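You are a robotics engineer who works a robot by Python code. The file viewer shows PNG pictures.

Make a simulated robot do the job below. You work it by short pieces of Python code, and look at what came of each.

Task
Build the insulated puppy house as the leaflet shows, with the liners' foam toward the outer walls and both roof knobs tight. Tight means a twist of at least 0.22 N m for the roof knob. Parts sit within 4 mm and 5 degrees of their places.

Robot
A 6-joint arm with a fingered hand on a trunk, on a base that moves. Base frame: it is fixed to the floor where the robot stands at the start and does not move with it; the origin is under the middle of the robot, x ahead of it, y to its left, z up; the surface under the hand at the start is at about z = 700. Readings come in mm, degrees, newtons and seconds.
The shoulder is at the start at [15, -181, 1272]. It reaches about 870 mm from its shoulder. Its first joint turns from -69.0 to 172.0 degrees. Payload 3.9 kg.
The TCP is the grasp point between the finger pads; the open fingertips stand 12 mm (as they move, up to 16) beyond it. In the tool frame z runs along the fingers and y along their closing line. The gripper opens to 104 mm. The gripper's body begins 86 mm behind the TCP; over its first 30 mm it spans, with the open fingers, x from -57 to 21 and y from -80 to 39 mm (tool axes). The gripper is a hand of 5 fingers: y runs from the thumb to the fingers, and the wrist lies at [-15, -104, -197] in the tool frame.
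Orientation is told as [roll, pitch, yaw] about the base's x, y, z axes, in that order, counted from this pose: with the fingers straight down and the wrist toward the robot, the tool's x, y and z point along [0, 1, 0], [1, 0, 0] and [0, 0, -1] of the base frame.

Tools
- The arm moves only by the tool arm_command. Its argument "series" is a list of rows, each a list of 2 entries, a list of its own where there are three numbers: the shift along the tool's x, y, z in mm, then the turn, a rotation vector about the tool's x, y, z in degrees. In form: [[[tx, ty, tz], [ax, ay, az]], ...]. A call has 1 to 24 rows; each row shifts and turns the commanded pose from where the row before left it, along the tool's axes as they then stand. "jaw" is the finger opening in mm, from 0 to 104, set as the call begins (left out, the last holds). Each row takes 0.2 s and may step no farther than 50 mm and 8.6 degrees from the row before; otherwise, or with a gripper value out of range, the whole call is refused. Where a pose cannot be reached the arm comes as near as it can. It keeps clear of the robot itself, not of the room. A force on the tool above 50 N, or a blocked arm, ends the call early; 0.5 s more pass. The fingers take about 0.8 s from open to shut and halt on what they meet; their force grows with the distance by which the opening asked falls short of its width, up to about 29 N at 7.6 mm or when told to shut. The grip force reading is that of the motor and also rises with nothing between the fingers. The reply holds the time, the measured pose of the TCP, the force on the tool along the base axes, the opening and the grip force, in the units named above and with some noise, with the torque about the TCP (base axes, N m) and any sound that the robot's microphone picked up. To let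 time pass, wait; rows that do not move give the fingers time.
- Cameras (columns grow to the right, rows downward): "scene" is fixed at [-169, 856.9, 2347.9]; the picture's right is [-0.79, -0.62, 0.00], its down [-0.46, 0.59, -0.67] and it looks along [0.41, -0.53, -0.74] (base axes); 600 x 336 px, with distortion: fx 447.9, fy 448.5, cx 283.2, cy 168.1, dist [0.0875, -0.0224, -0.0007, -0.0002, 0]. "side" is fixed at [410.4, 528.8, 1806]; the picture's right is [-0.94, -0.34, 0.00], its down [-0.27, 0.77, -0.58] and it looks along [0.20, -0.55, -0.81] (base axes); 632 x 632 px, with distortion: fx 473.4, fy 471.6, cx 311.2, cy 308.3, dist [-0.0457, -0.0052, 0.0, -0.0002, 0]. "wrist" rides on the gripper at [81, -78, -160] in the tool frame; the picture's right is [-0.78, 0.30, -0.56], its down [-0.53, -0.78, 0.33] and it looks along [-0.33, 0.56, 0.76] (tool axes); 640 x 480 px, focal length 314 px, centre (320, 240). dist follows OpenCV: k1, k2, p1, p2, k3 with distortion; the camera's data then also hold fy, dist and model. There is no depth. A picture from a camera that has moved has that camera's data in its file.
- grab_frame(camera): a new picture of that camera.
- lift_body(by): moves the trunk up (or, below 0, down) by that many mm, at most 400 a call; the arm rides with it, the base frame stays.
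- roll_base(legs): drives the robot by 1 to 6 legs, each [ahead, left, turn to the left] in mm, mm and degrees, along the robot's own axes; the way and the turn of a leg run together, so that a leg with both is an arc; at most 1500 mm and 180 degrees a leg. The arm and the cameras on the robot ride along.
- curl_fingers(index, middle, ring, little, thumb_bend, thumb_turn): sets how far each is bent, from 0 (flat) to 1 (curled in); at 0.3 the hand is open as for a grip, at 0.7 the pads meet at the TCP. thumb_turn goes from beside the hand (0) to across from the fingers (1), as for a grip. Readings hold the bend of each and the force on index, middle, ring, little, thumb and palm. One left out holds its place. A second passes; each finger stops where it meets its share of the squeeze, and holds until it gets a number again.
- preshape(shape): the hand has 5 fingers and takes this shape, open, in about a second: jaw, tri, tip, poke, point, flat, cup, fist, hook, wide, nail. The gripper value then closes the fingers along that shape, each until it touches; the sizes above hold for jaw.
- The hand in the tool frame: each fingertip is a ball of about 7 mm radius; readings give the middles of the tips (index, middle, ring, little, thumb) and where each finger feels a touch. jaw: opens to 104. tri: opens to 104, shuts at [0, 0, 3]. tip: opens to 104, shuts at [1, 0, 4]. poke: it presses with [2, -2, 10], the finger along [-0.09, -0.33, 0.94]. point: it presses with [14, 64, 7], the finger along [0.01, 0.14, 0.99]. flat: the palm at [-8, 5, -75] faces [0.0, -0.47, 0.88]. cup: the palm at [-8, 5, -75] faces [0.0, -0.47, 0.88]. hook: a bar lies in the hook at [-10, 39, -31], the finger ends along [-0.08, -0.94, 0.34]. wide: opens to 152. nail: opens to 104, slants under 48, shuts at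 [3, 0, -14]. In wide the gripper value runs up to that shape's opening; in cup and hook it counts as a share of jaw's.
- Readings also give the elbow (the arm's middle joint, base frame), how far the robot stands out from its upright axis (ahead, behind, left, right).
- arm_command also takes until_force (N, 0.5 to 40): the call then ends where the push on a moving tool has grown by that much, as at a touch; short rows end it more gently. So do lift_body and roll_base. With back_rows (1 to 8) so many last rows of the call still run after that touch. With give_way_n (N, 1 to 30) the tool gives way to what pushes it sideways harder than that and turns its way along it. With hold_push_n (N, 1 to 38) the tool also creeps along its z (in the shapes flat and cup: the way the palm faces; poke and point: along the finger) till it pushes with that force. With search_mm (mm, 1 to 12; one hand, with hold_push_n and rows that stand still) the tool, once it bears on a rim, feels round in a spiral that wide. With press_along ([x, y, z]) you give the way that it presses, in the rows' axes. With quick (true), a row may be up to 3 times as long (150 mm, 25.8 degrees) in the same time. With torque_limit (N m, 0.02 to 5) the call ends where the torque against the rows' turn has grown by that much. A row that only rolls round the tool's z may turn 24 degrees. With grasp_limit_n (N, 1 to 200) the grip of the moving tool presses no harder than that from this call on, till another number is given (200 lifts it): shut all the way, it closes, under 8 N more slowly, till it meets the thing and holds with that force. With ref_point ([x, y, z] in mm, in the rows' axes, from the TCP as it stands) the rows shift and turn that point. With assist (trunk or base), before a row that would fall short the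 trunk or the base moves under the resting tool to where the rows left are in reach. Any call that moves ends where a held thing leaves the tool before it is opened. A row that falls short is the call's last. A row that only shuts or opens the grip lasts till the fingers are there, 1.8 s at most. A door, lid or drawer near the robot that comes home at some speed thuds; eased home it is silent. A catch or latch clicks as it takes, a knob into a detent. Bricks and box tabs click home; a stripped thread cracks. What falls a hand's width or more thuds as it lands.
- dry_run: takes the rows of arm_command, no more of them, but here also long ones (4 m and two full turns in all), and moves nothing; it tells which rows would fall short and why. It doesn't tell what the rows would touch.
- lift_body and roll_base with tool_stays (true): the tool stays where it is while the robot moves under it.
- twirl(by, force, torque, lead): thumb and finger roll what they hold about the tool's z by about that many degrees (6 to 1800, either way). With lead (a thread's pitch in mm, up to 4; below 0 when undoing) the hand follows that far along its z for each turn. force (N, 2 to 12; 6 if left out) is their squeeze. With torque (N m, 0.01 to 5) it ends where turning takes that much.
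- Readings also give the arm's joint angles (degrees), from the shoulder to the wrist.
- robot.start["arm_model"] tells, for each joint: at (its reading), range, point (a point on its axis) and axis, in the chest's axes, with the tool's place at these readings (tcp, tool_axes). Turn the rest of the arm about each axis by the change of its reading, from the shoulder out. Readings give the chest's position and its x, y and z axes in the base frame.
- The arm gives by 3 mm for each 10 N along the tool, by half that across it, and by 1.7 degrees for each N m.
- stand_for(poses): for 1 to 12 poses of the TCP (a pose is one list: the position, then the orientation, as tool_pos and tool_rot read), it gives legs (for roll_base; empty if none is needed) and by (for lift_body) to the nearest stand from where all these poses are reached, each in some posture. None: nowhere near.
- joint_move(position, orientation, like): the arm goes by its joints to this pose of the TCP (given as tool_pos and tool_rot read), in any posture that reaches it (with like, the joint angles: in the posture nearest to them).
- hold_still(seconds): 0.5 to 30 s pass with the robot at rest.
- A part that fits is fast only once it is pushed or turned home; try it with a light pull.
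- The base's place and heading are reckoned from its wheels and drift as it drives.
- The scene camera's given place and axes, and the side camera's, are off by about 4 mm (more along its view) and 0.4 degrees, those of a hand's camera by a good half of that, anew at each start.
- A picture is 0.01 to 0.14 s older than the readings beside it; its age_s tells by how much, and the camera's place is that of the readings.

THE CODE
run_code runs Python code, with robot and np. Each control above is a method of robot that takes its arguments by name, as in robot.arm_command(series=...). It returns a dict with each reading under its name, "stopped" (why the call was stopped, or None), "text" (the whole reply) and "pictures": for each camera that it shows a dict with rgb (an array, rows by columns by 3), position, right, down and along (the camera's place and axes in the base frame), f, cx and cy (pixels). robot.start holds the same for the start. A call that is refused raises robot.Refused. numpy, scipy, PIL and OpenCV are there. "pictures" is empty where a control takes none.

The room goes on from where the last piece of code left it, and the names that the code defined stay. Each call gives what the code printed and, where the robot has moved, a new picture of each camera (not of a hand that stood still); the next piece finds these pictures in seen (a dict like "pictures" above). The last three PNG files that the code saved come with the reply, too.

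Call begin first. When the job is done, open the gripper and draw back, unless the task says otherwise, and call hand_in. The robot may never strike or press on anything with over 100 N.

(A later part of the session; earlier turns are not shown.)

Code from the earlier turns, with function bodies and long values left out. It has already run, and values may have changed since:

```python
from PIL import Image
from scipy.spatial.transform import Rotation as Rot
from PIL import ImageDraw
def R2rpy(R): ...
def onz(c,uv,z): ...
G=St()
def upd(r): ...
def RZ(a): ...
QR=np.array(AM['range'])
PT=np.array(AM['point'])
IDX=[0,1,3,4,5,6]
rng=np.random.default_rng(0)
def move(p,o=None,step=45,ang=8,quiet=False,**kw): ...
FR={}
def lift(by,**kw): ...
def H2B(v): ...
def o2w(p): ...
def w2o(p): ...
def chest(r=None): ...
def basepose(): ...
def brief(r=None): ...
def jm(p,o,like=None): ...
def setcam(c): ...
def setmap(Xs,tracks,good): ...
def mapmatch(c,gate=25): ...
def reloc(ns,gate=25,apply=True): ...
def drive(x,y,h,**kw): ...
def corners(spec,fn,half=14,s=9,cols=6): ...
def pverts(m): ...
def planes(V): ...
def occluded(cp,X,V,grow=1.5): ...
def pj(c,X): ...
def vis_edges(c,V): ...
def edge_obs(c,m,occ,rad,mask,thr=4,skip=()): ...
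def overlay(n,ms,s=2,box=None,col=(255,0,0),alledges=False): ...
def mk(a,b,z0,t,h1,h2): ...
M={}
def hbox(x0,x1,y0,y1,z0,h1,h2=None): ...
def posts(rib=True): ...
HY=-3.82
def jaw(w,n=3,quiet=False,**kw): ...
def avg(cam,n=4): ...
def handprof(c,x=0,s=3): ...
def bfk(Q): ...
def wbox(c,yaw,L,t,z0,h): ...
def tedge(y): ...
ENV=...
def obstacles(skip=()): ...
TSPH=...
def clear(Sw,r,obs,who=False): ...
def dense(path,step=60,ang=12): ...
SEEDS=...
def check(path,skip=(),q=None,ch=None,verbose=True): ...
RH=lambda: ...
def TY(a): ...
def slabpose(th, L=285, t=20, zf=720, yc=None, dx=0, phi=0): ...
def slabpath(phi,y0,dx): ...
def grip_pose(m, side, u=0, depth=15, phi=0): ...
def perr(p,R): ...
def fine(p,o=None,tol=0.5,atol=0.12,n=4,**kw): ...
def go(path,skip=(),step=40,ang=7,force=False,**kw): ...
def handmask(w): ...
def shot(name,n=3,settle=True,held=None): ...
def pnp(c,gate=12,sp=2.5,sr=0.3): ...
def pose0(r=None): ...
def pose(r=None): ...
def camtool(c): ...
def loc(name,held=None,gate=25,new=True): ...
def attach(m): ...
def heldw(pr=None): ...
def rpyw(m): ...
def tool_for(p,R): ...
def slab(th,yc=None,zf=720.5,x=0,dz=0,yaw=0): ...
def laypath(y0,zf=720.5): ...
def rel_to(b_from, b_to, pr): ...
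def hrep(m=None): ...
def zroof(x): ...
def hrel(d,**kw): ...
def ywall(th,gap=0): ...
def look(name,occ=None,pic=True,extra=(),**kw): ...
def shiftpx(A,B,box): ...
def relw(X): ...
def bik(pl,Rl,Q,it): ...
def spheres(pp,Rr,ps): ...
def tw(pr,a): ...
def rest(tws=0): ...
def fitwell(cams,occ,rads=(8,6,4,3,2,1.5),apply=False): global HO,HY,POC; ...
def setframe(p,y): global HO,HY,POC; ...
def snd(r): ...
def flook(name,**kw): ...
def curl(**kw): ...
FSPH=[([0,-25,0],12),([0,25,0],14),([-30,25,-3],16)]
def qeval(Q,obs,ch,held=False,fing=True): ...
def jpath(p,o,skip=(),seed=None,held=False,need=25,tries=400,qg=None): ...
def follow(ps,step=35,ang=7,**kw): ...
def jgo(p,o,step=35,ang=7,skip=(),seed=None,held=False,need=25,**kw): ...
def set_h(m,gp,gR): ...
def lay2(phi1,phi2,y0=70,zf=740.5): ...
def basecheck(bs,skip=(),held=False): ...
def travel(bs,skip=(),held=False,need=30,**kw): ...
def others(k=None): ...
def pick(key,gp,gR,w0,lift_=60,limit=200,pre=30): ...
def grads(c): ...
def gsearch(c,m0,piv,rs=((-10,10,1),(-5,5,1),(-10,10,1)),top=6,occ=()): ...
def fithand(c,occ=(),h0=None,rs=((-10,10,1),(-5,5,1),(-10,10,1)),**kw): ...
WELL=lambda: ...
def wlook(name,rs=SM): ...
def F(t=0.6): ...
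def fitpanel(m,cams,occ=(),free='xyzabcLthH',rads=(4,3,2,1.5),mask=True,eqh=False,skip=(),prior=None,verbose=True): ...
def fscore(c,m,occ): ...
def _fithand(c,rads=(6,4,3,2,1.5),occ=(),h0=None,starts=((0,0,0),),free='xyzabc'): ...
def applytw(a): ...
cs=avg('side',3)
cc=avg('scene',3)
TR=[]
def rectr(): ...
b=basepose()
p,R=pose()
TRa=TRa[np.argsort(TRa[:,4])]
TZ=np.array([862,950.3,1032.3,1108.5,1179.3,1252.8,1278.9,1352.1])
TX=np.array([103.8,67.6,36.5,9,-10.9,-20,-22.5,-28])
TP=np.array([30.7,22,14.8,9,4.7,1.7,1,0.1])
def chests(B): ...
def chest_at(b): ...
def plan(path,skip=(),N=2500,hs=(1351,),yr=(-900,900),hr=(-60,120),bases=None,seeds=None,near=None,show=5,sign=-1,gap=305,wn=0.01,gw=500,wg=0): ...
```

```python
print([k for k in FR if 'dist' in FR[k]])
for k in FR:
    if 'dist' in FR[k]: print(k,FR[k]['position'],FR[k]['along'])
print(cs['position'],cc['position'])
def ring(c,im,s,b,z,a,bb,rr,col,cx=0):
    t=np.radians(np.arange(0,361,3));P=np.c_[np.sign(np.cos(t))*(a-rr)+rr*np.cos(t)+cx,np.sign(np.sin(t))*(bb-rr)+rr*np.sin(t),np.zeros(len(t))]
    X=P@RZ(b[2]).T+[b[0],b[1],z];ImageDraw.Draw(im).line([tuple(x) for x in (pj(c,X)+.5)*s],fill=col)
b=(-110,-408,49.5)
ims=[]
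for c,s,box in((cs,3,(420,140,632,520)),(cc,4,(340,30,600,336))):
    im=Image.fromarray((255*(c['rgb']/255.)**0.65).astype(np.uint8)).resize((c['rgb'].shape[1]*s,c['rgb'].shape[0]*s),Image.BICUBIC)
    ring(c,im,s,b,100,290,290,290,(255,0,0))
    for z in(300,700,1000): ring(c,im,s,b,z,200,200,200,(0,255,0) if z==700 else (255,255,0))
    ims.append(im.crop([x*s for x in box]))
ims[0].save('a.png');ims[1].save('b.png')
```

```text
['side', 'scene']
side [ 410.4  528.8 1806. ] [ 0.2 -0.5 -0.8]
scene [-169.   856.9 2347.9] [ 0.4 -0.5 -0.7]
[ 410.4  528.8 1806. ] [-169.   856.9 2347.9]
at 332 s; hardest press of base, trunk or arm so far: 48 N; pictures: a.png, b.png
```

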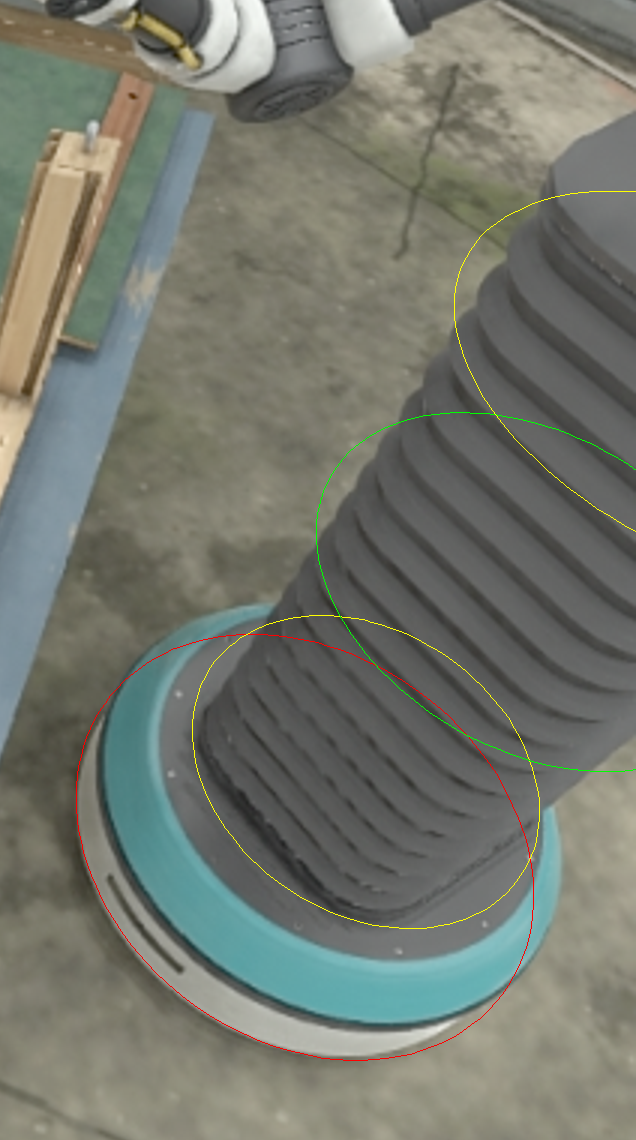

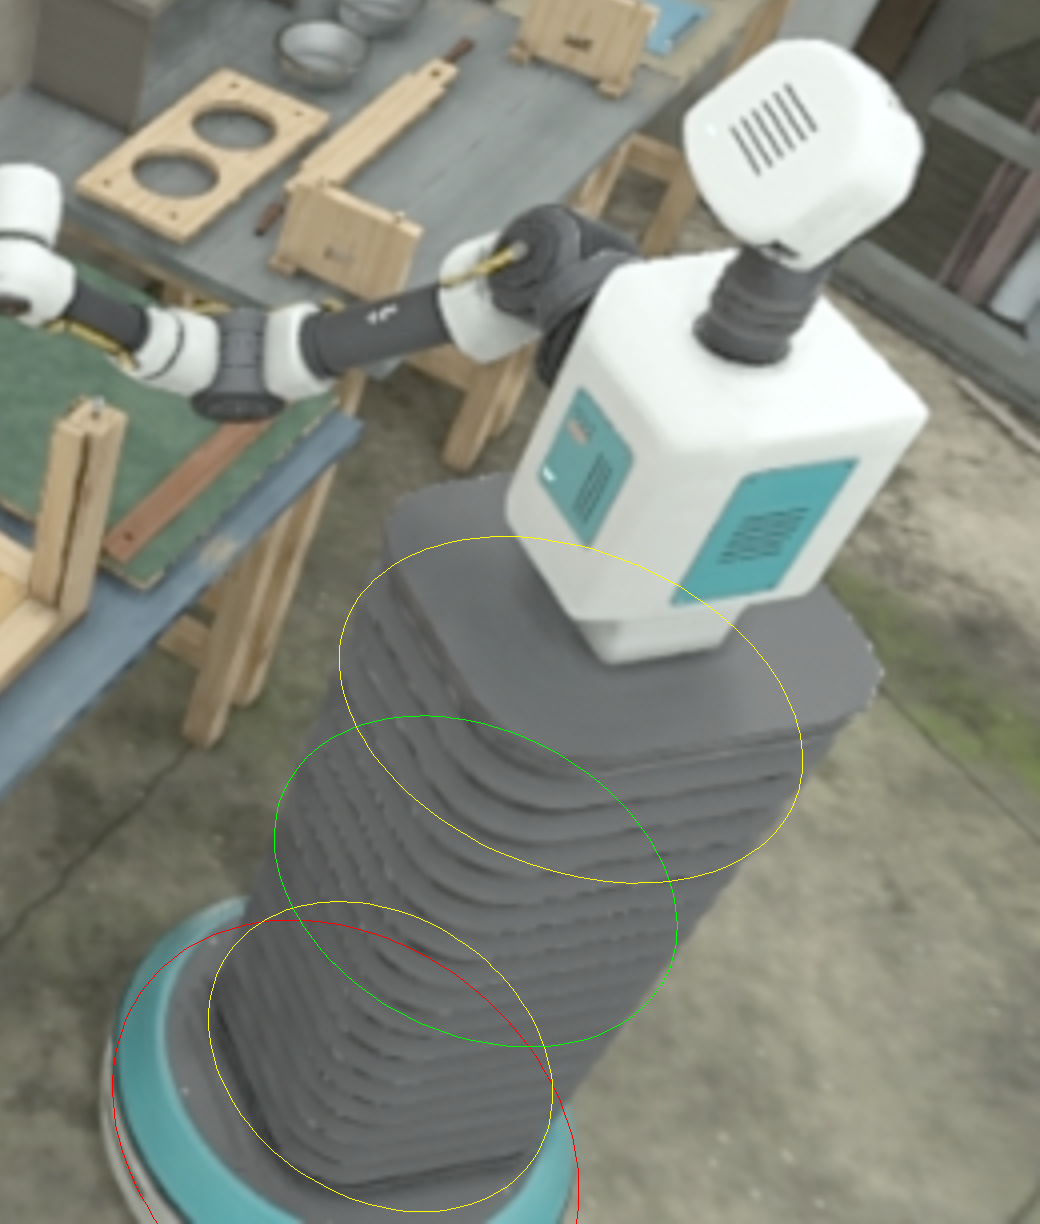

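```python
print('leg foot',onz(cc,(390,216),0),onz(cc,(402,205),0))
for k,m in ENV.items(): print(k,m['p'],m['d'],Rot.from_matrix(m['R']).as_euler('xyz',degrees=True).round(1))
m=M['lin'];print(m['p'],m['R'].round(2),m['d'])
for phi in (0,15):
    gp,gR=grip_pose(m,-1,0,16,phi);print(phi,gp,R2rpy(gR))
    print('pick');plan([(gp+[0,0,60],gR),(gp,gR),(gp+[0,0,300],gR)],skip=('lin',),N=6000,hs=(1351,1250),yr=(0,1000),hr=(-90,90),gap=260,show=3)
    set_h(m,gp,gR)
    Rp=RZ(HY+90)
    a=tool_for(H2B([158.7,0,1010]),Rp);b_=tool_for(H2B([158.7,0,746.5]),Rp);print(a[0],R2rpy(a[1]))
    print('insert');plan([a,b_],skip=('lin',),N=6000,hs=(1351,),yr=(-900,300),hr=(-30,120),gap=250,show=3)
```

```text
leg foot [ 338.1 -898.1    0. ] [  320.3 -1023.9     0. ]
table [ 669.7 -315.     0. ] [ 720. 1440.  700.  700.] [ 0.   0.  -4.3]
green [722. 900.   0.] [ 720. 1000.  815.  815.] [ 0.   0.  -4.3]
grey [  560. -1500.     0.] [ 720. 1040.  815.  815.] [ 0.   0.  -4.3]
wall [1100.    0.    0.] [ 100. 4000. 2500. 2500.] [ 0.   0.  -4.3]
leaf [ 890. -205.  700.] [170. 410.  20. 275.] [ 0.   0.  -4.3]
sill [ 579.5 -281.6  700. ] [380. 400.  46.  46.] [ 0.   0.  -3.8]
roof [ 545. -765.  700.] [450. 440.  40.  40.] [ 0.   0.  -4.3]
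rack [640. 180. 700.] [190. 440.  55.  55.] [ 0.   0.  -4.4]
post0 [ 407.6 -440.8  746. ] [ 57.   57.5 284.8 276.8] [ 0.   0.  -3.8]
post1 [ 430.1 -101.1  746. ] [ 57.   57.5 284.8 276.8] [ 0.   0.  -3.8]
post2 [ 728.9 -462.1  746. ] [ 57.   57.5 239.7 231.7] [ 0.   0.  -3.8]
post3 [ 751.4 -122.4  746. ] [ 57.   57.5 239.7 231.7] [ 0.   0.  -3.8]
stud-1 [ 400.2 -446.1 1000. ] [12. 12. 62. 62.] [ 0.   0.  -3.8]
stud1 [ 423.5  -94.9 1000. ] [12. 12. 62. 62.] [ 0.   0.  -3.8]
[661.9 363.5 713.6] [[ 1.   0.1 -0. ]
 [-0.1  1.  -0. ]
 [ 0.   0.   1. ]] [301.3  20.5 231.9 231.9]
0 [661.9 363.1 929.5] [  0.    0.1 -94.4]
pick
 base [ 141.  984.   -6. 1250.] gap 262 marg 16 det 0.60 clr 121 q0 [ 61.  23.   0.  42. -23. -89.  68.] q1 [ 96.  21.   0.  21. -35. -96.  57.]
 base [ 126.  915.  -14. 1250.] gap 272 marg 14 det 0.47 clr 121 q0 [ 65.   6.   0.  37. -33. -90.  72.] q1 [ 98.   6.   0.  16. -36. -98.  65.]
 base [ 102.  972.    3. 1250.] gap 300 marg 13 det 0.40 clr 121 q0 [ 60.  30.   0.  40. -19. -89.  70.] q1 [ 99.  28.   0.  15. -37. -94.  60.]
[ 737.9 -292.1 1225.9] [ 0.   0.  -3.8]
insert
 base [  -5. -170.   13. 1351.] gap 324 marg 25 det 0.98 clr 101 q0 [ 70.   2.   0.  56.  -8. -90.  12.] q1 [ 51.   2.   0.  42. -10. -57.  18.]
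 base [ -31. -267.   24. 1351.] gap 342 marg 27 det 0.84 clr 86 q0 [ 71.   5.   0.  52. -12. -88.  20.] q1 [ 53.   5.   0.  36. -14. -56.  29.]
 base [ -39. -160.   21. 1351.] gap 358 marg 27 det 0.83 clr 104 q0 [ 70.  14.   0.  54.  -4. -88.  13.] q1 [ 51.  12.   0.  39.  -4. -56.  19.]
15 [661.9 363.1 929.5] [ 15.    0.1 -94.4]
pick
 base [  80.  975.   -4. 1250.] gap 323 marg 25 det 0.79 clr 120 q0 [ 59.  23.   0.  43. -19. -79.  78.] q1 [ 92.  22.   0.  28. -29. -90.  66.]
 base [  85.  983.   -3. 1250.] gap 318 marg 24 det 0.85 clr 120 q0 [ 57.  25.   0.  46. -17. -79.  77.] q1 [ 90.  24.   0.  31. -28. -91.  65.]
 base [ 140.  937.  -24. 1250.] gap 260 marg 21 det 1.13 clr 120 q0 [ 60.  -1.   0.  46. -31. -79.  75.] q1 [ 88.  -1.   0.  35. -30. -94.  66.]
[ 737.9 -292.1 1225.9] [15.   0.  -3.8]
insert
 base [ -12. -223.   16. 1351.] gap 327 marg 25 det 1.01 clr 66 q0 [ 67.   6.   0.  63.   4. -90.  22.] q1 [ 48.   5.   0.  48.   5. -56.  21.]
 base [ -24. -231.   17. 1351.] gap 338 marg 28 det 0.85 clr 77 q0 [ 69.   6.   0.  58.   4. -87.  22.] q1 [ 51.   5.   0.  41.   5. -53.  21.]
 base [  24.  -71.    3. 1351.] gap 302 marg 25 det 0.88 clr 84 q0 [ 69.   6.   0.  59.  13. -90.  11.] q1 [ 52.   6.   0.  43.  16. -57.   4.]
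at 332 s; hardest press of base, trunk or arm so far: 48 N; pictures: none, as the robot has not moved
```

```python
for k,c in FR.items():
    if 'dist' in c: continue
    print(k,np.round(c['position']),np.round(c['along'],2),[kk for kk in c if kk not in('rgb','position','right','down','along','f','cx','cy','age_s')] if k in('h0',) else '')
print([a for a in dir(G) if not a.startswith('_')])
```

```text
w0 [ 439. -405. 1227.] [ 0.6 -0.3 -0.8] 
w1 [ 447. -407. 1391.] [ 0.6 -0.3 -0.8] 
w2 [ 406. -531. 1337.] [ 0.7 -0.3 -0.6] 
w3 [ 569. -200. 1353.] [ 0.8 -0.3 -0.5] 
w4 [ 624. -190. 1265.] [ 0.8 -0.3 -0.5] 
v0 [ 594. -204. 1343.] [ 0.7 -0.3 -0.7] 
v1 [ 522. -220. 1337.] [ 0.6 -0.3 -0.8] 
v2 [ 531.  -72. 1327.] [ 0.6 -0.3 -0.7] 
v3 [ 516.  -19. 1317.] [ 0.8 -0.1 -0.7] 
v4 [ 448. -270. 1334.] [ 0.7 -0.  -0.8] 
v5 [ 451. -452. 1339.] [ 0.7 -0.  -0.8] 
v6 [ 515. -377. 1341.] [ 0.4 -0.5 -0.8] 
t0 [ 515. -377. 1342.] [ 0.4 -0.5 -0.8] 
u0 [ 516.  135. 1354.] [ 0.6 -0.3 -0.7] 
u1 [ 532.  303. 1350.] [ 0.6 -0.3 -0.7] 
u2 [ 525.  409. 1321.] [ 0.6 -0.3 -0.7] 
u3 [ 578.  252. 1327.] [ 0.7 -0.1 -0.7] 
u4 [ 451.   90. 1342.] [ 0.7 -0.  -0.8] 
u5 [ 248.   89. 1342.] [ 0.6 -0.  -0.8] 
u6 [ 320.  280. 1338.] [ 0.6 -0.3 -0.8] 
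u7 [ 325.   76. 1341.] [ 0.6 -0.3 -0.8] 
h45 [ 342.   74. 1558.] [ 0.7  0.3 -0.7] 
h32 [ 342.   74. 1558.] [ 0.7  0.3 -0.7] 
h20 [ 342.   74. 1558.] [ 0.7  0.3 -0.7] 
h8 [ 342.   74. 1558.] [ 0.7  0.3 -0.7] 
f0 [ 307.  181. 1253.] [ 0.6 -0.1 -0.8] 
f1 [ 290.  183. 1233.] [ 0.6 -0.1 -0.8] 
f2 [ 122. -166. 1230.] [ 0.3 -0.5 -0.8] 
f3 [ 561. -152. 1230.] [ 0.3 -0.5 -0.8] 
f4 [ 623. -164. 1228.] [-0.1 -0.5 -0.9] 
f5 [ 624. -162. 1218.] [-0.1 -0.5 -0.9] 
f6 [ 625. -162. 1212.] [-0.1 -0.5 -0.9] 
f7 [ 617. -163. 1214.] [-0.1 -0.5 -0.9] 
f8 [ 630. -168. 1203.] [-0.1 -0.5 -0.9] 
f9 [ 624. -278. 1184.] [-0.1 -0.2 -1. ] 
f10 [ 613. -399. 1126.] [-0.1  0.2 -1. ] 
f12 [ 639. -512. 1007.] [-0.2  0.5 -0.9] 
f13 [ 640. -515. 1007.] [-0.2  0.5 -0.8] 
f14 [ 631. -553.  937.] [-0.2  0.6 -0.8] 
f15 [ 632. -550.  940.] [-0.2  0.6 -0.8] 
f16 [ 629. -547.  943.] [-0.2  0.6 -0.8] 
f17 [ 633. -545.  951.] [-0.2  0.6 -0.8] 
f18 [ 629. -546.  951.] [-0.2  0.6 -0.8] 
f19 [ 629. -544.  950.] [-0.1  0.6 -0.8] 
f20 [ 625. -551.  927.] [-0.1  0.6 -0.8] 
f21 [ 623. -594.  955.] [-0.1  0.6 -0.8] 
g0 [ 523. -311. 1301.] [ 0.4 -0.5 -0.8] 
g1 [ 495.  296. 1302.] [-0.1 -0.6 -0.8] 
g2 [ 688.  290. 1302.] [-0.1 -0.6 -0.8] 
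g3 [ 676.  310. 1233.] [-0.1 -0.6 -0.8] 
g4 [ 676.  308. 1230.] [-0.1 -0.6 -0.8] 
g5 [  84. -177. 1223.] [ 0.3 -0.5 -0.8] 
g6 [ 548. -190. 1224.] [ 0.3 -0.5 -0.8] 
g7 [ 602. -158. 1215.] [-0.  -0.6 -0.8] 
g8 [ 602. -159. 1209.] [-0.  -0.6 -0.8] 
g9 [ 604. -157. 1203.] [-0.  -0.6 -0.8] 
g10 [ 602. -158. 1203.] [-0.  -0.6 -0.8] 
g11 [ 607. -159. 1205.] [-0.  -0.6 -0.8] 
g12 [ 590. -295. 1204.] [ 0.  -0.3 -1. ] 
g13 [ 607. -423. 1162.] [-0.1  0.  -1. ] 
g14 [ 614. -426. 1142.] [-0.1  0.1 -1. ] 
g15 [ 612. -421. 1112.] [-0.1  0.2 -1. ] 
g16 [ 636. -448. 1074.] [-0.2  0.3 -0.9] 
g17 [ 628. -524.  978.] [-0.2  0.5 -0.8] 
g18 [ 628. -534.  940.] [-0.2  0.6 -0.8] 
g19 [ 625. -583.  961.] [-0.2  0.6 -0.8] 
h0 [ 541. -270. 1303.] [ 0.4 -0.4 -0.8] ['odo', 'r', 'raw', 'tool', 'mask', 'kp', 'de']
['D', 'MD', 'MI', 'MX', 'ax', 'cR', 'cp', 'dR', 'dp', 'h', 'pin', 'qend', 'r', 'skip', 'tw']
at 332 s; hardest press of base, trunk or arm so far: 48 N; pictures: none, as the robot has not moved
```

```python
for k in ['u1','u2','u3','f0','f1','g1','g2','g4','g5']:
    r=FR[k].get('r')
    if r: print(k,r['robot x, y, heading'],r['tool_pos'],r['tool_rot'],r['joint angles'])
m=M['lin']
for phi in (15,20):
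    gp,gR=grip_pose(m,-1,0,16,phi);gR=RZ(4)@gR
    print('pick',phi);res=plan([(gp+[0,0,60],gR),(gp,gR),(gp+[0,0,300],gR)],skip=('lin',),N=8000,hs=(1351,),yr=(300,1000),hr=(-90,90),gap=300,show=5,near=np.array([0,500,0]),wn=0.02)
```

```text
u1 [-2.3, 464.8, 0.5] [616.3, 236.1, 1193.1] [0.0, -2.7, 0.3] [51.6, 0.4, 0.0, 89.7, 0.1, -101.3, 0.2]
u2 [-2.3, 464.8, 0.5] [616.0, 341.6, 1168.8] [-0.1, -5.2, 0.3] [47.1, -16.2, 0.0, 89.2, -16.6, -94.0, 0.4]
u3 [-2.3, 464.8, 0.5] [694.3, 213.9, 1180.1] [0.3, -8.3, 15.0] [59.2, 7.4, 0.0, 68.5, 17.5, -84.0, -14.0]
f0 [-210.2, 466.1, 0.8] [380.1, 160.4, 1076.8] [15.7, 0.0, -0.6] [35.1, 21.5, 0.0, 91.2, 33.2, -87.9, 10.5]
f1 [-210.2, 466.1, 0.8] [362.6, 158.6, 1056.0] [15.1, 0.4, -0.7] [30.3, 22.6, 0.0, 94.9, 33.5, -86.7, 11.3]
g1 [-181.7, 806.3, -1.3] [459.6, 281.9, 1125.5] [19.8, -1.2, -88.8] [58.9, 17.7, 0.0, 47.1, -23.1, -79.1, 79.6]
g2 [18.1, 810.4, -1.5] [658.7, 289.3, 1125.3] [19.9, -1.2, -88.8] [58.9, 17.7, 0.0, 47.1, -23.1, -79.1, 79.6]
g4 [18.1, 810.4, -1.5] [645.4, 305.4, 1052.8] [19.8, -1.4, -88.0] [49.6, 16.4, 0.0, 50.9, -23.2, -75.0, 83.8]
g5 [-534.8, -396.5, 53.0] [150.0, -207.3, 1049.2] [20.3, -3.0, -47.5] [35.4, 10.5, 0.0, 75.7, -33.4, -94.8, 94.0]
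pick 15
 base [  97.  938.   -8. 1351.] gap 303 marg 21 det 0.63 clr 118 q0 [ 49.  16.   0.  43. -22. -69.  82.] q1 [ 68.  17.   0.  54. -22. -94.  66.]
 base [  93.  856.  -17. 1351.] gap 301 marg 20 det 0.72 clr 118 q0 [ 51.  -1.   0.  41. -35. -70.  86.] q1 [ 69.  -2.   0.  52. -33. -95.  70.]
 base [  90.  947.   -4. 1351.] gap 310 marg 21 det 0.60 clr 118 q0 [ 47.  21.   0.  43. -19. -69.  82.] q1 [ 67.  22.   0.  54. -20. -94.  66.]
 base [ 104.  995.    1. 1351.] gap 300 marg 22 det 0.53 clr 118 q0 [ 43.  32.   0.  45.  -9. -68.  81.] q1 [ 64.  35.   0.  56. -12. -93.  65.]
 base [  97.  947.   -7. 1351.] gap 304 marg 21 det 0.51 clr 118 q0 [ 50.  17.   0.  40. -22. -67.  82.] q1 [ 68.  18.   0.  52. -22. -93.  66.]
pick 20
 base [  97.  908.  -15. 1351.] gap 301 marg 24 det 0.65 clr 118 q0 [ 50.   5.   0.  42. -29. -64.  85.] q1 [ 67.   6.   0.  55. -26. -91.  69.]
 base [  86.  898.  -13. 1351.] gap 311 marg 24 det 0.67 clr 118 q0 [ 49.   6.   0.  42. -29. -65.  86.] q1 [ 67.   7.   0.  55. -26. -91.  70.]
 base [  73.  860.  -13. 1351.] gap 321 marg 22 det 0.75 clr 118 q0 [ 49.   2.   0.  43. -32. -67.  89.] q1 [ 67.   2.   0.  55. -30. -93.  72.]
 base [  84.  870.  -17. 1351.] gap 311 marg 23 det 0.65 clr 118 q0 [ 50.   0.   0.  41. -33. -65.  88.] q1 [ 68.  -0.   0.  54. -30. -91.  72.]
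 base [  98.  941.  -10. 1351.] gap 302 marg 24 det 0.68 clr 118 q0 [ 47.  14.   0.  45. -22. -65.  84.] q1 [ 66.  16.   0.  57. -21. -91.  68.]
at 332 s; hardest press of base, trunk or arm so far: 48 N; pictures: none, as the robot has not moved
```

```python
lift(14)
G.skip=();G.pin=None
m=M['lin'];gp,gR=grip_pose(m,-1,0,16,15);gR=RZ(4)@gR
bA=np.array([65,860,-12,1351.])
pre=(gp+[0,0,210],gR)
print(check([pre,(gp,gR),(gp+[0,0,300],gR)],skip=('lin',),q=[55,5,0,50,-30,-85,75],ch=chest_at(bA)))
b=basepose()
# turn the base first (arm over free floor)
travel([(-560,-300,10)])
b=basepose()
pr=rel_to(bA,b,pre);print(pr[0],R2rpy(pr[1]))
jgo(*pr,seed=[55,5,0,50,-30,-85,75])
```

```text
t 333.0 pos [ 140.2 -333.6 1089.4] H [-434.8  -81.  1089.4] rot [  3.4   2.  -22.5] F [-0.3, 0.0, -0.3] M [-0.02, -0.04, 0.0] open 49.8 gf 0.0 ff [0.0, 0.0, 0.1, 0.1, 0.0, 0.0] J [  36   26    0   84   -8 -102   59] | stop: None
chest [-527.4, -466.1, 1351.6] [[0.5497, 0.8354, -0.0013], [-0.8354, 0.5497, 0.0033], [0.0035, -0.0007, 1.0]] [-457.0, 0.0]
    [ 661.9  363.1 1139.5] q [ 62.   3.   0.  48. -31. -86.  76.] ok True marg 26 det 1.40 clr 208 ('br', 17)
    [661.9 363.1 929.5] q [ 61.   3.   0.   7. -40. -52. 102.] ok True marg 5 det 0.11 clr 118 ('br', 17)
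    [ 661.9  363.1 1229.5] q [ 71.   3.   0.  47. -31. -93.  72.] ok True marg 22 det 0.74 clr 128 ('br', 17)
True
basecheck (194, array([-569.1, -393. ,   42.4]))
t 336.7 pos [  34.  -704.9 1091.6] H [-516.2 -458.5 1091.6] rot [  3.5   1.9 -63.7] F [-0.4, -0.5, 0.5] M [0.04, -0.01, -0.01] open 49.8 gf 0.0 ff [0.0, 0.0, 0.0, 0.0, 0.0, 0.1] J [  36   26    0   84   -8 -102   59] | stop: None
base [-558.3 -302.4    9.3]
[ 178.5 -548.  1139.5] [ 15.    0.1 -69. ]
jpath n 13 clr 217 det 1.14 marg 13 goal q [ 62.   3.   0.  48. -31. -86.  76.]
t 339.8 pos [ 178.7 -548.  1140.1] H [-382.3 -292.3 1140.1] rot [ 15.2   0.4 -69.3] F [-0.6, -0.7, 0.4] M [-0.02, 0.01, 0.01] open 49.8 gf 0.0 ff [0.0, 0.1, 0.1, 0.1, 0.1, 0.0] J [ 63   4   0  46 -30 -86  77] | stop: None
at 340 s; hardest press of base, trunk or arm so far: 48 N; pictures: scene, wrist, side
```

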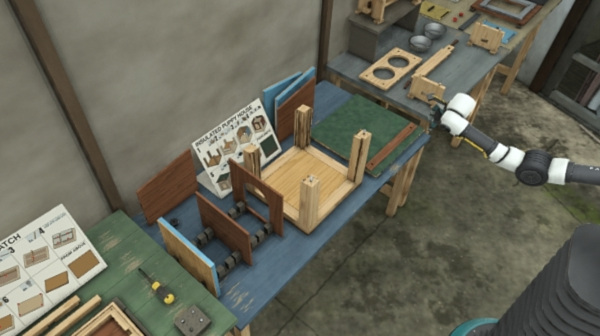

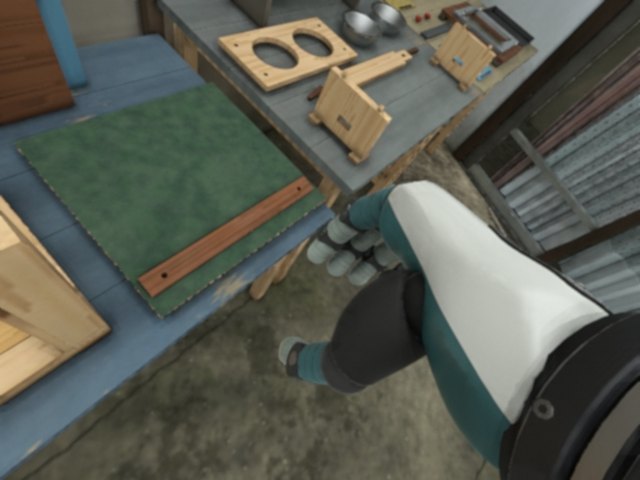

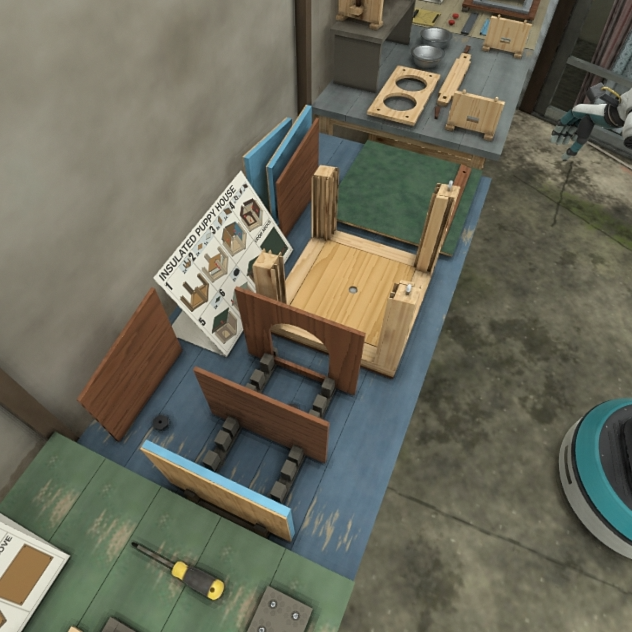

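```python
loc('r0',gate=45)
print(G.D,basepose())
travel([(-300,860,-12),(40,860,-12)])
loc('i0',gate=60);print(G.D,basepose())
overlay('i0',[M[k] for k in('lin','br','door')],1.6).save('a.png')
```

```text
reloc n 25 inl 23 med 0.34 shift at cam [-2.6 -2.6] yaw -0.43
D [-9.97, -41.51, -6.58] base [-559.6 -299.5    8.9]
pnp n 25 med 0.24 dp [ 0.7 -1.  -0.1] dr [0.07, 0.03, 0.01]
tool corr [ 2.3 -2.4 -0.4] [0.09, 0.05, 0.09]
[-10.  -41.5  -6.6] [-559.6 -299.5    8.9]
basecheck (89, array([ 40., 860., -12.]))
t 347.7 pos [ 309.5  396.3 1138.1] H [-314.3  658.5 1138.1] rot [ 15.2   0.4 -89.7] F [0.1, -0.3, 0.9] M [-0.03, -0.04, -0.02] open 49.8 gf 0.0 ff [0.0, 0.1, 0.1, 0.0, 0.1, 0.0] J [ 63   4   0  46 -30 -86  77] | stop: None
base [-294.   885.3  -11. ]
t 351.2 pos [ 638.8  369.4 1138.6] H [  16.   653.5 1138.6] rot [ 15.1   0.4 -90. ] F [0.2, -0.2, 0.9] M [0.01, 0.03, 0.04] open 49.8 gf 0.1 ff [0.1, 0.0, 0.0, 0.1, 0.0, 0.0] J [ 63   4   0  46 -30 -86  77] | stop: None
base [ 37.7 860.2 -11.4]
reloc n 79 inl 63 med 0.76 shift at cam [-12.2 -35.6] yaw -1.23
D [-32.49, -62.34, -7.81] base [ 34.5 838.1 -12.6]
pnp n 78 med 0.70 dp [-0.1  0.6  1.3] dr [0.0, 0.08, 0.02]
tool corr [1.6 1.4 0.2] [0.12, 0.09, -0.03]
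[-32.5 -62.3  -7.8] [ 34.5 838.1 -12.6]
at 352 s; hardest press of base, trunk or arm so far: 48 N; pictures: scene, wrist, side, a.png
```

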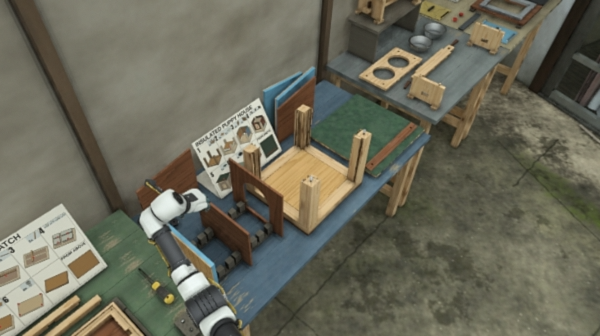

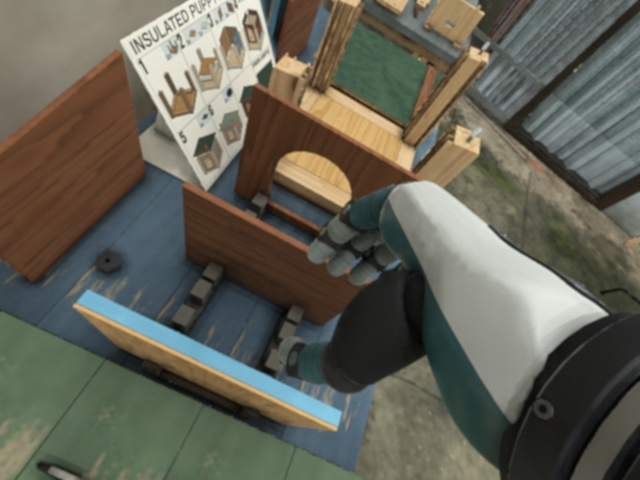

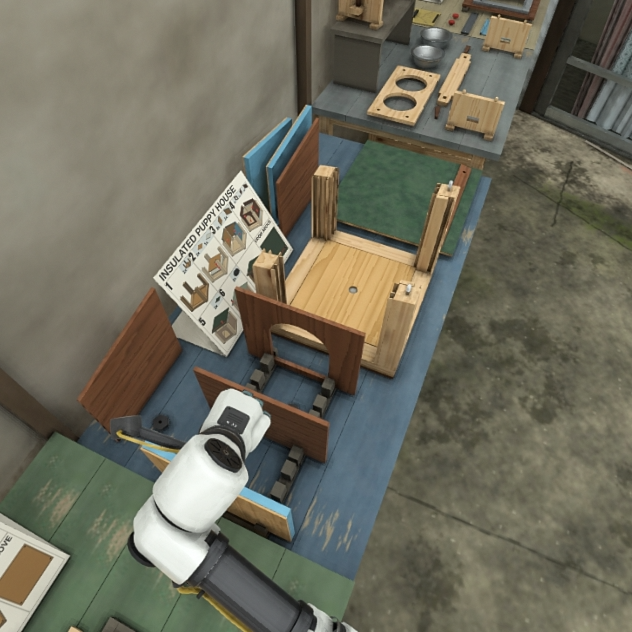

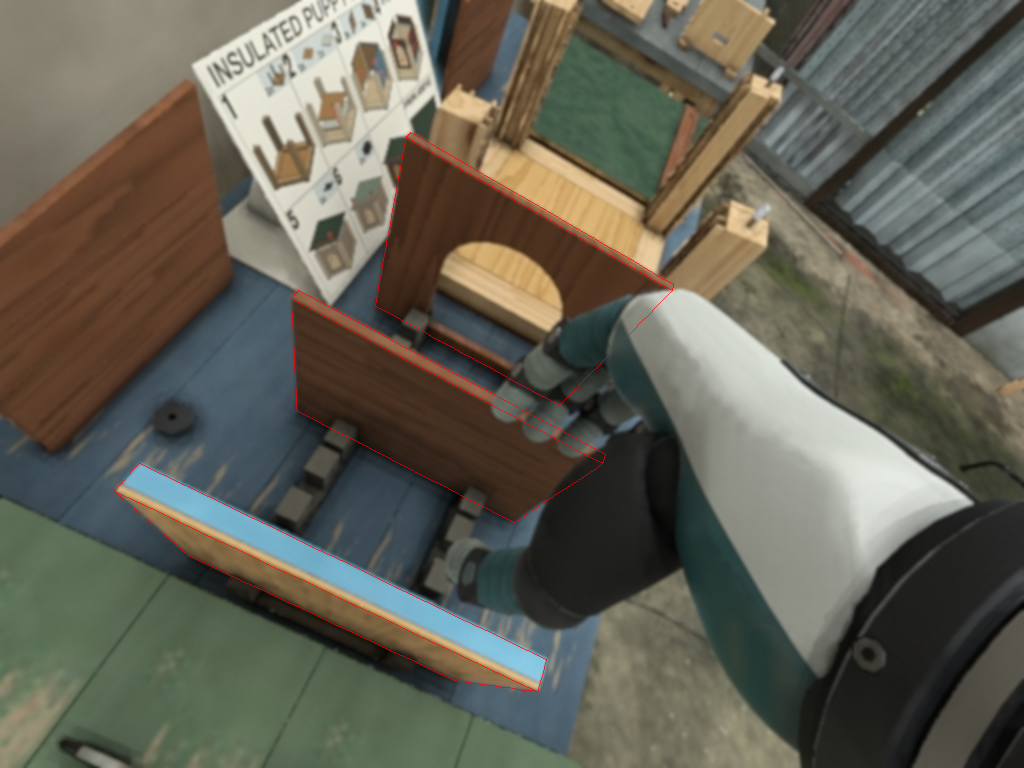

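```python
m=fitpanel(M['lin'],['i0'],free='xyc');M['lin']=m
gp,gR=grip_pose(m,-1,0,16,15);gR=RZ(4)@gR
b=basepose()
for dx in(0,30):
  for h in (1351,1250,1180):
    print(dx,h);check([(gp+[0,0,60],gR),(gp,gR),(gp+[0,0,200],gR)],skip=('lin',),ch=chest_at([b[0]+dx,b[1],b[2],h]))
```

```text
fit n 229 med 0.09 p [661.6 362.7 713.6] rpy [0.1, -0.01, -4.34] d [301.3  20.5 231.9 231.9] sd {'x': 0.2, 'y': 0.0, 'c': 0.1}
0 1351
    [661.5 362.3 989.5] q [ 69.   0.   0.   5. -40. -57. 100.] ok False marg 3 det 0.04 clr 140 ('br', 17)
    [661.5 362.3 929.5] q [ 65.   0.   0.   2. -44. -50. 106.] ok False marg 0 det 0.03 clr 125 ('br', 17)
    [ 661.5  362.3 1129.5] q [170.   0.   0.   2. -47. -58. 123.] ok False marg 0 det 0.00 clr 135 ('br', 17)
0 1250
    [661.5 362.3 989.5] q [ 65.  -0.   0.  37. -34. -79.  84.] ok True marg 23 det 1.15 clr 132 ('br', 17)
    [661.5 362.3 929.5] q [ 63.  -0.   0.  29. -35. -71.  89.] ok True marg 23 det 0.89 clr 117 ('br', 17)
    [ 661.5  362.3 1129.5] q [ 78.  -0.   0.  37. -33. -90.  76.] ok True marg 23 det 1.06 clr 127 ('br', 17)
0 1180
    [661.5 362.3 989.5] q [ 71.  -0.   0.  44. -33. -88.  78.] ok True marg 23 det 1.36 clr 96 ('br', 17)
    [661.5 362.3 929.5] q [ 66.  -0.   0.  43. -34. -82.  81.] ok True marg 23 det 1.30 clr 117 ('br', 17)
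    [ 661.5  362.3 1129.5] q [ 89.  -0.   0.  35. -33. -94.  73.] ok True marg 21 det 1.12 clr 127 ('br', 17)
30 1351
    [661.5 362.3 989.5] q [ 53.   1.   0.  36. -35. -70.  89.] ok True marg 24 det 1.07 clr 139 ('br', 17)
    [661.5 362.3 929.5] q [ 57.   1.   0.  17. -40. -57.  99.] ok True marg 15 det 0.45 clr 117 ('br', 17)
    [ 661.5  362.3 1129.5] q [ 60.   0.   0.  50. -33. -87.  77.] ok True marg 23 det 0.88 clr 127 ('br', 17)
30 1250
    [661.5 362.3 989.5] q [ 57.   0.   0.  52. -33. -85.  79.] ok True marg 23 det 1.43 clr 133 ('br', 17)
    [661.5 362.3 929.5] q [ 54.   0.   0.  47. -33. -78.  84.] ok True marg 23 det 1.36 clr 117 ('br', 17)
    [ 661.5  362.3 1129.5] q [ 71.   0.   0.  52. -33. -96.  71.] ok True marg 19 det 1.43 clr 127 ('br', 17)
30 1180
    [661.5 362.3 989.5] q [ 64.   0.   0.  58. -33. -93.  73.] ok True marg 22 det 1.45 clr 98 ('br', 17)
    [661.5 362.3 929.5] q [ 59.   0.   0.  56. -33. -88.  77.] ok True marg 23 det 1.53 clr 117 ('br', 17)
    [ 661.5  362.3 1129.5] q [  82.    0.    0.   50.  -34. -101.   68.] ok True marg 14 det 1.45 clr 127 ('br', 17)
at 352 s; hardest press of base, trunk or arm so far: 48 N; pictures: none, as the robot has not moved
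```

```python
lift(-100)
go([(gp+[0,0,70],gR)],skip=('lin',))
fine(gp+[0,0,70],gR,n=2,tol=1,atol=.4)
c=loc('i1')
m=fitpanel(M['lin'],['i1'],free='xyc')
overlay('i1',[m],1.6).save('a.png')
```

```text
t 353.5 pos [ 625.2  336.3 1041.8] H [   4.7  619.5 1041.8] rot [ 15.3   0.5 -91.2] F [0.0, -0.2, 0.0] M [-0.03, 0.01, -0.01] open 49.8 gf 0.1 ff [0.0, 0.0, 0.1, 0.1, 0.0, 0.0] J [ 63   4   0  50 -30 -87  76] | stop: None
chest [-77.5, 900.0, 1252.4] [[0.9959, -0.0853, -0.0305], [0.0854, 0.9963, 0.0023], [0.0302, -0.0049, 0.9995]] [-356.0, 102.0]
    [661.5 362.3 999.5] q [ 66.  -0.   0.  36. -34. -79.  83.] ok True marg 23 det 1.12 clr 144 ('br', 17)
t 354.6 pos [662.1 361.3 997.6] H [ 39.8 647.  997.6] rot [ 14.8   0.  -90.3] F [-0.5, -0.2, -0.3] M [0.0, 0.02, 0.0] open 49.8 gf 0.2 ff [0.0, 0.0, 0.0, 0.0, 0.1, 0.1] J [ 66   0   0  34 -34 -77  84] | stop: None
fine err [ 0.7 -1.1 -2.3] [-0.32, 0.2, -0.1] F [0.0, -0.1, -0.5]
reloc n 19 inl 10 med 1.33 shift at cam [-1.1  3. ] yaw -0.18
D [-35.16, -57.09, -7.99] base [ 34.6 843.1 -12.8]
pnp n 17 med 1.09 dp [ 0.4 -0.1 -0.5] dr [0.01, 0.01, -0.01]
tool corr [ 2.2 -2.4 -0.3] [0.0, -0.01, 0.03]
fit n 182 med 0.24 p [661.  363.  713.6] rpy [0.1, -0.01, -4.28] d [301.3  20.5 231.9 231.9] sd {'x': 0.2, 'y': 0.1, 'c': 0.2}
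at 356 s; hardest press of base, trunk or arm so far: 48 N; pictures: scene, wrist, side, a.png
```

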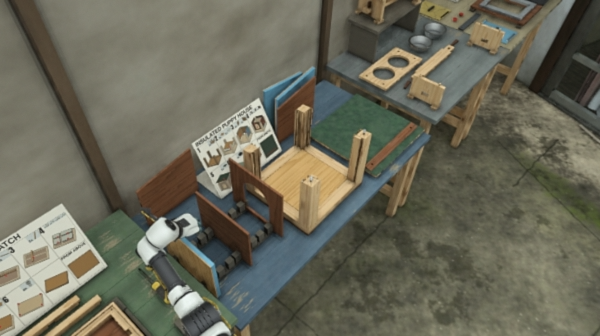

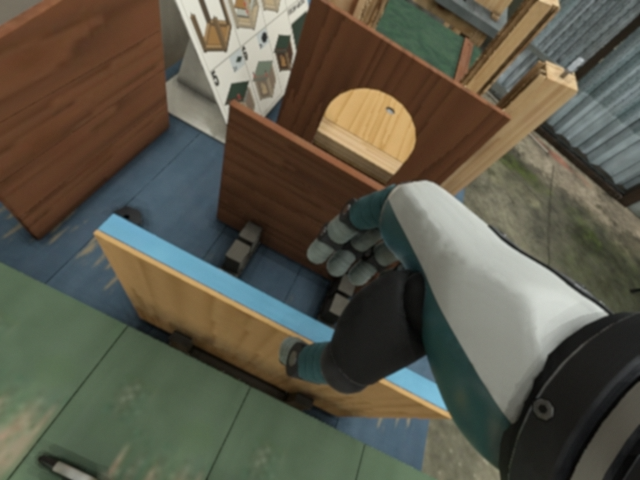

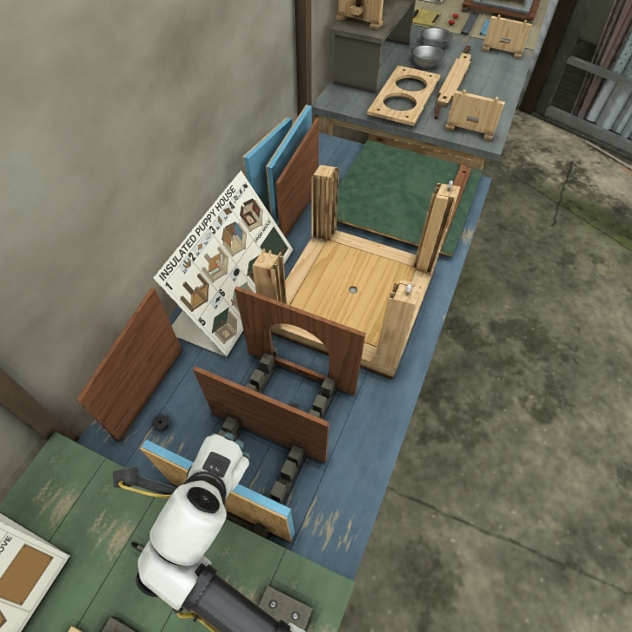

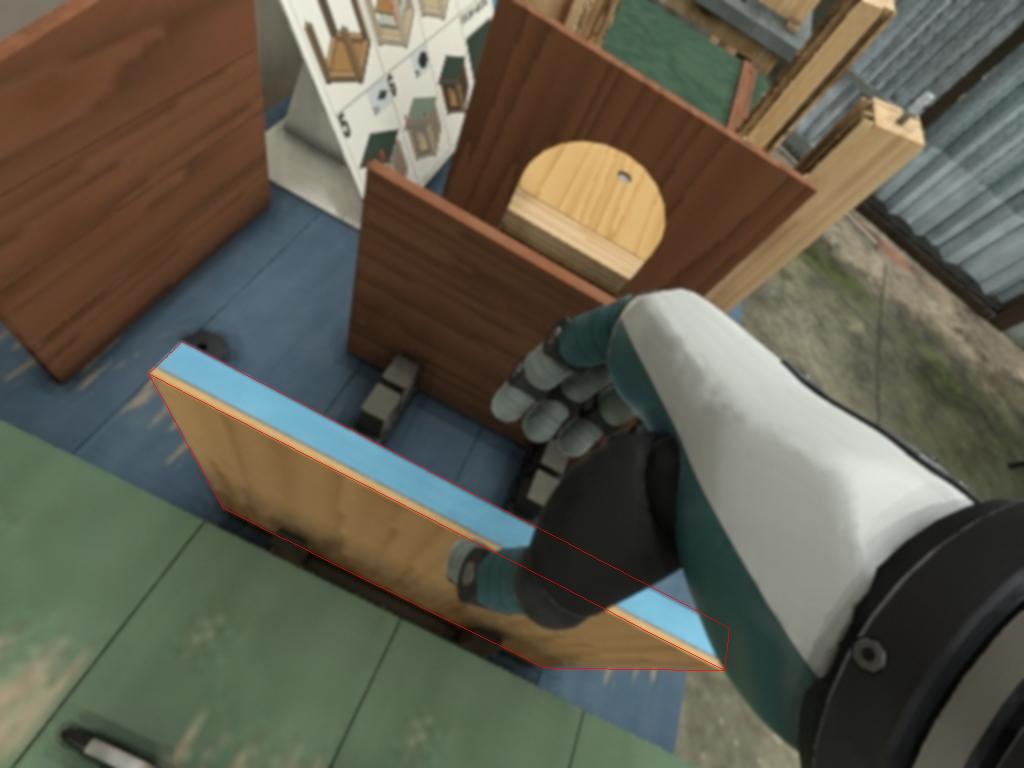

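```python
M['lin']=m
gp,gR=grip_pose(m,-1,0,20,15);gR=RZ(4.5)@gR;gp=gp+gR[:,1]*1.5+gR[:,0]*0
pick('lin',gp,gR,40)
print('F',G.r['wrist_force'],G.r['moment'])
r=move(pose()[0]+[0,0,25],step=6,until_force=8)
r=robot.hold_still(seconds=0.6);upd(r);brief()
r=move(pose()[0]+[0,0,45],step=10,until_force=6)
hL=M.pop('lin');G.pin=None
m=look('i2',occ=others())
```

```text
fine err [-1.8 -0.8 -1.3] [0.1, -0.0, 0.18] F [0.7, 0.3, -0.6]
t 359.7 pos [659.1 362.7 924.3] H [ 36.7 648.2 924.3] rot [ 14.8   0.2 -89.5] F [0.3, 1.3, 0.2] M [-0.01, 0.02, -0.02] open 49.8 gf 0.0 ff [0.0, 0.0, 0.1, 0.0, 0.0, 0.0] J [ 64   1   0  25 -35 -67  89] | stop: None
fine err [-2.3  1.5 -2.1] [-0.2, -0.4, -0.22] F [-0.3, 0.4, -1.1]
t 365.0 pos [663.6 359.7 927.6] H [ 41.4 645.5 927.6] rot [ 14.7   0.2 -89.3] F [-0.2, -0.9, -0.3] M [-0.07, -0.01, 0.18] open 12.2 gf 29.1 ff [16.4, 9.8, 3.3, 0.4, 26.6, 0.0] J [ 66   1   0  21 -35 -66  90] | stop: None
[[0.4, 13.1, 2.9], [-10.8, 11.6, 4.2], [-27.1, 11.4, -0.1], [-42.1, 10.2, -12.4], [-0.5, -16.5, 3.3]]
F [-0.2, -0.9, -0.3] [-0.07, -0.01, 0.18]
t 366.8 pos [661.8 359.7 951.3] H [ 39.6 645.4 951.3] rot [ 14.7   0.2 -89.7] F [-1.1, -0.2, -1.8] M [-0.04, -0.02, 0.11] open 12.2 gf 28.2 ff [17.5, 9.7, 3.6, 0.2, 27.6, 0.1] J [ 65   1   0  27 -34 -71  87] | stop: None
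t 367.4 pos [661.8 359.8 951.3] H [ 39.6 645.5 951.3] rot [ 14.7   0.2 -89.7] F [-0.1, 0.4, -1.5] M [-0.06, -0.02, 0.06] open 12.1 gf 29.4 ff [17.0, 9.2, 3.4, 0.2, 27.4, 0.0] J [ 65   1   0  27 -34 -71  87] | stop: None
t 369.7 pos [664.  358.8 996.9] H [ 41.9 644.6 996.9] rot [ 14.6   0.3 -89.9] F [-0.5, -0.4, -1.5] M [0.03, -0.03, 0.0] open 12.1 gf 29.1 ff [17.6, 8.9, 2.8, 0.1, 27.2, 0.0] J [ 68   1   0  31 -33 -76  83] | stop: None
reloc n 19 inl 11 med 1.26 shift at cam [ 0.9 -1.5] yaw 0.06
D [-33.69, -59.4, -7.93] base [ 35.1 840.9 -12.7]
pnp n 16 med 1.05 dp [ 0.2  0.5 -0.3] dr [-0.07, 0.02, -0.03]
tool corr [ 1.2 -1.  -0.7] [0.03, 0.02, 0.13]
scores [134, 134, 134, 134, 134, 78, 83] TCP in panel [  1.   -0.5 216.4] turn since last [0.78, -0.01, -0.81]
held: bottom ends [-109.5  653.6  780.3] [191.7 644.5 780.2] top ends [-109.5  649.5 1012.2] [ 191.6  640.4 1012.1] rpy(H) [1.0, 0.02, -1.72]
at 370 s; hardest press of base, trunk or arm so far: 48 N; pictures: scene, wrist, side, a.png
```

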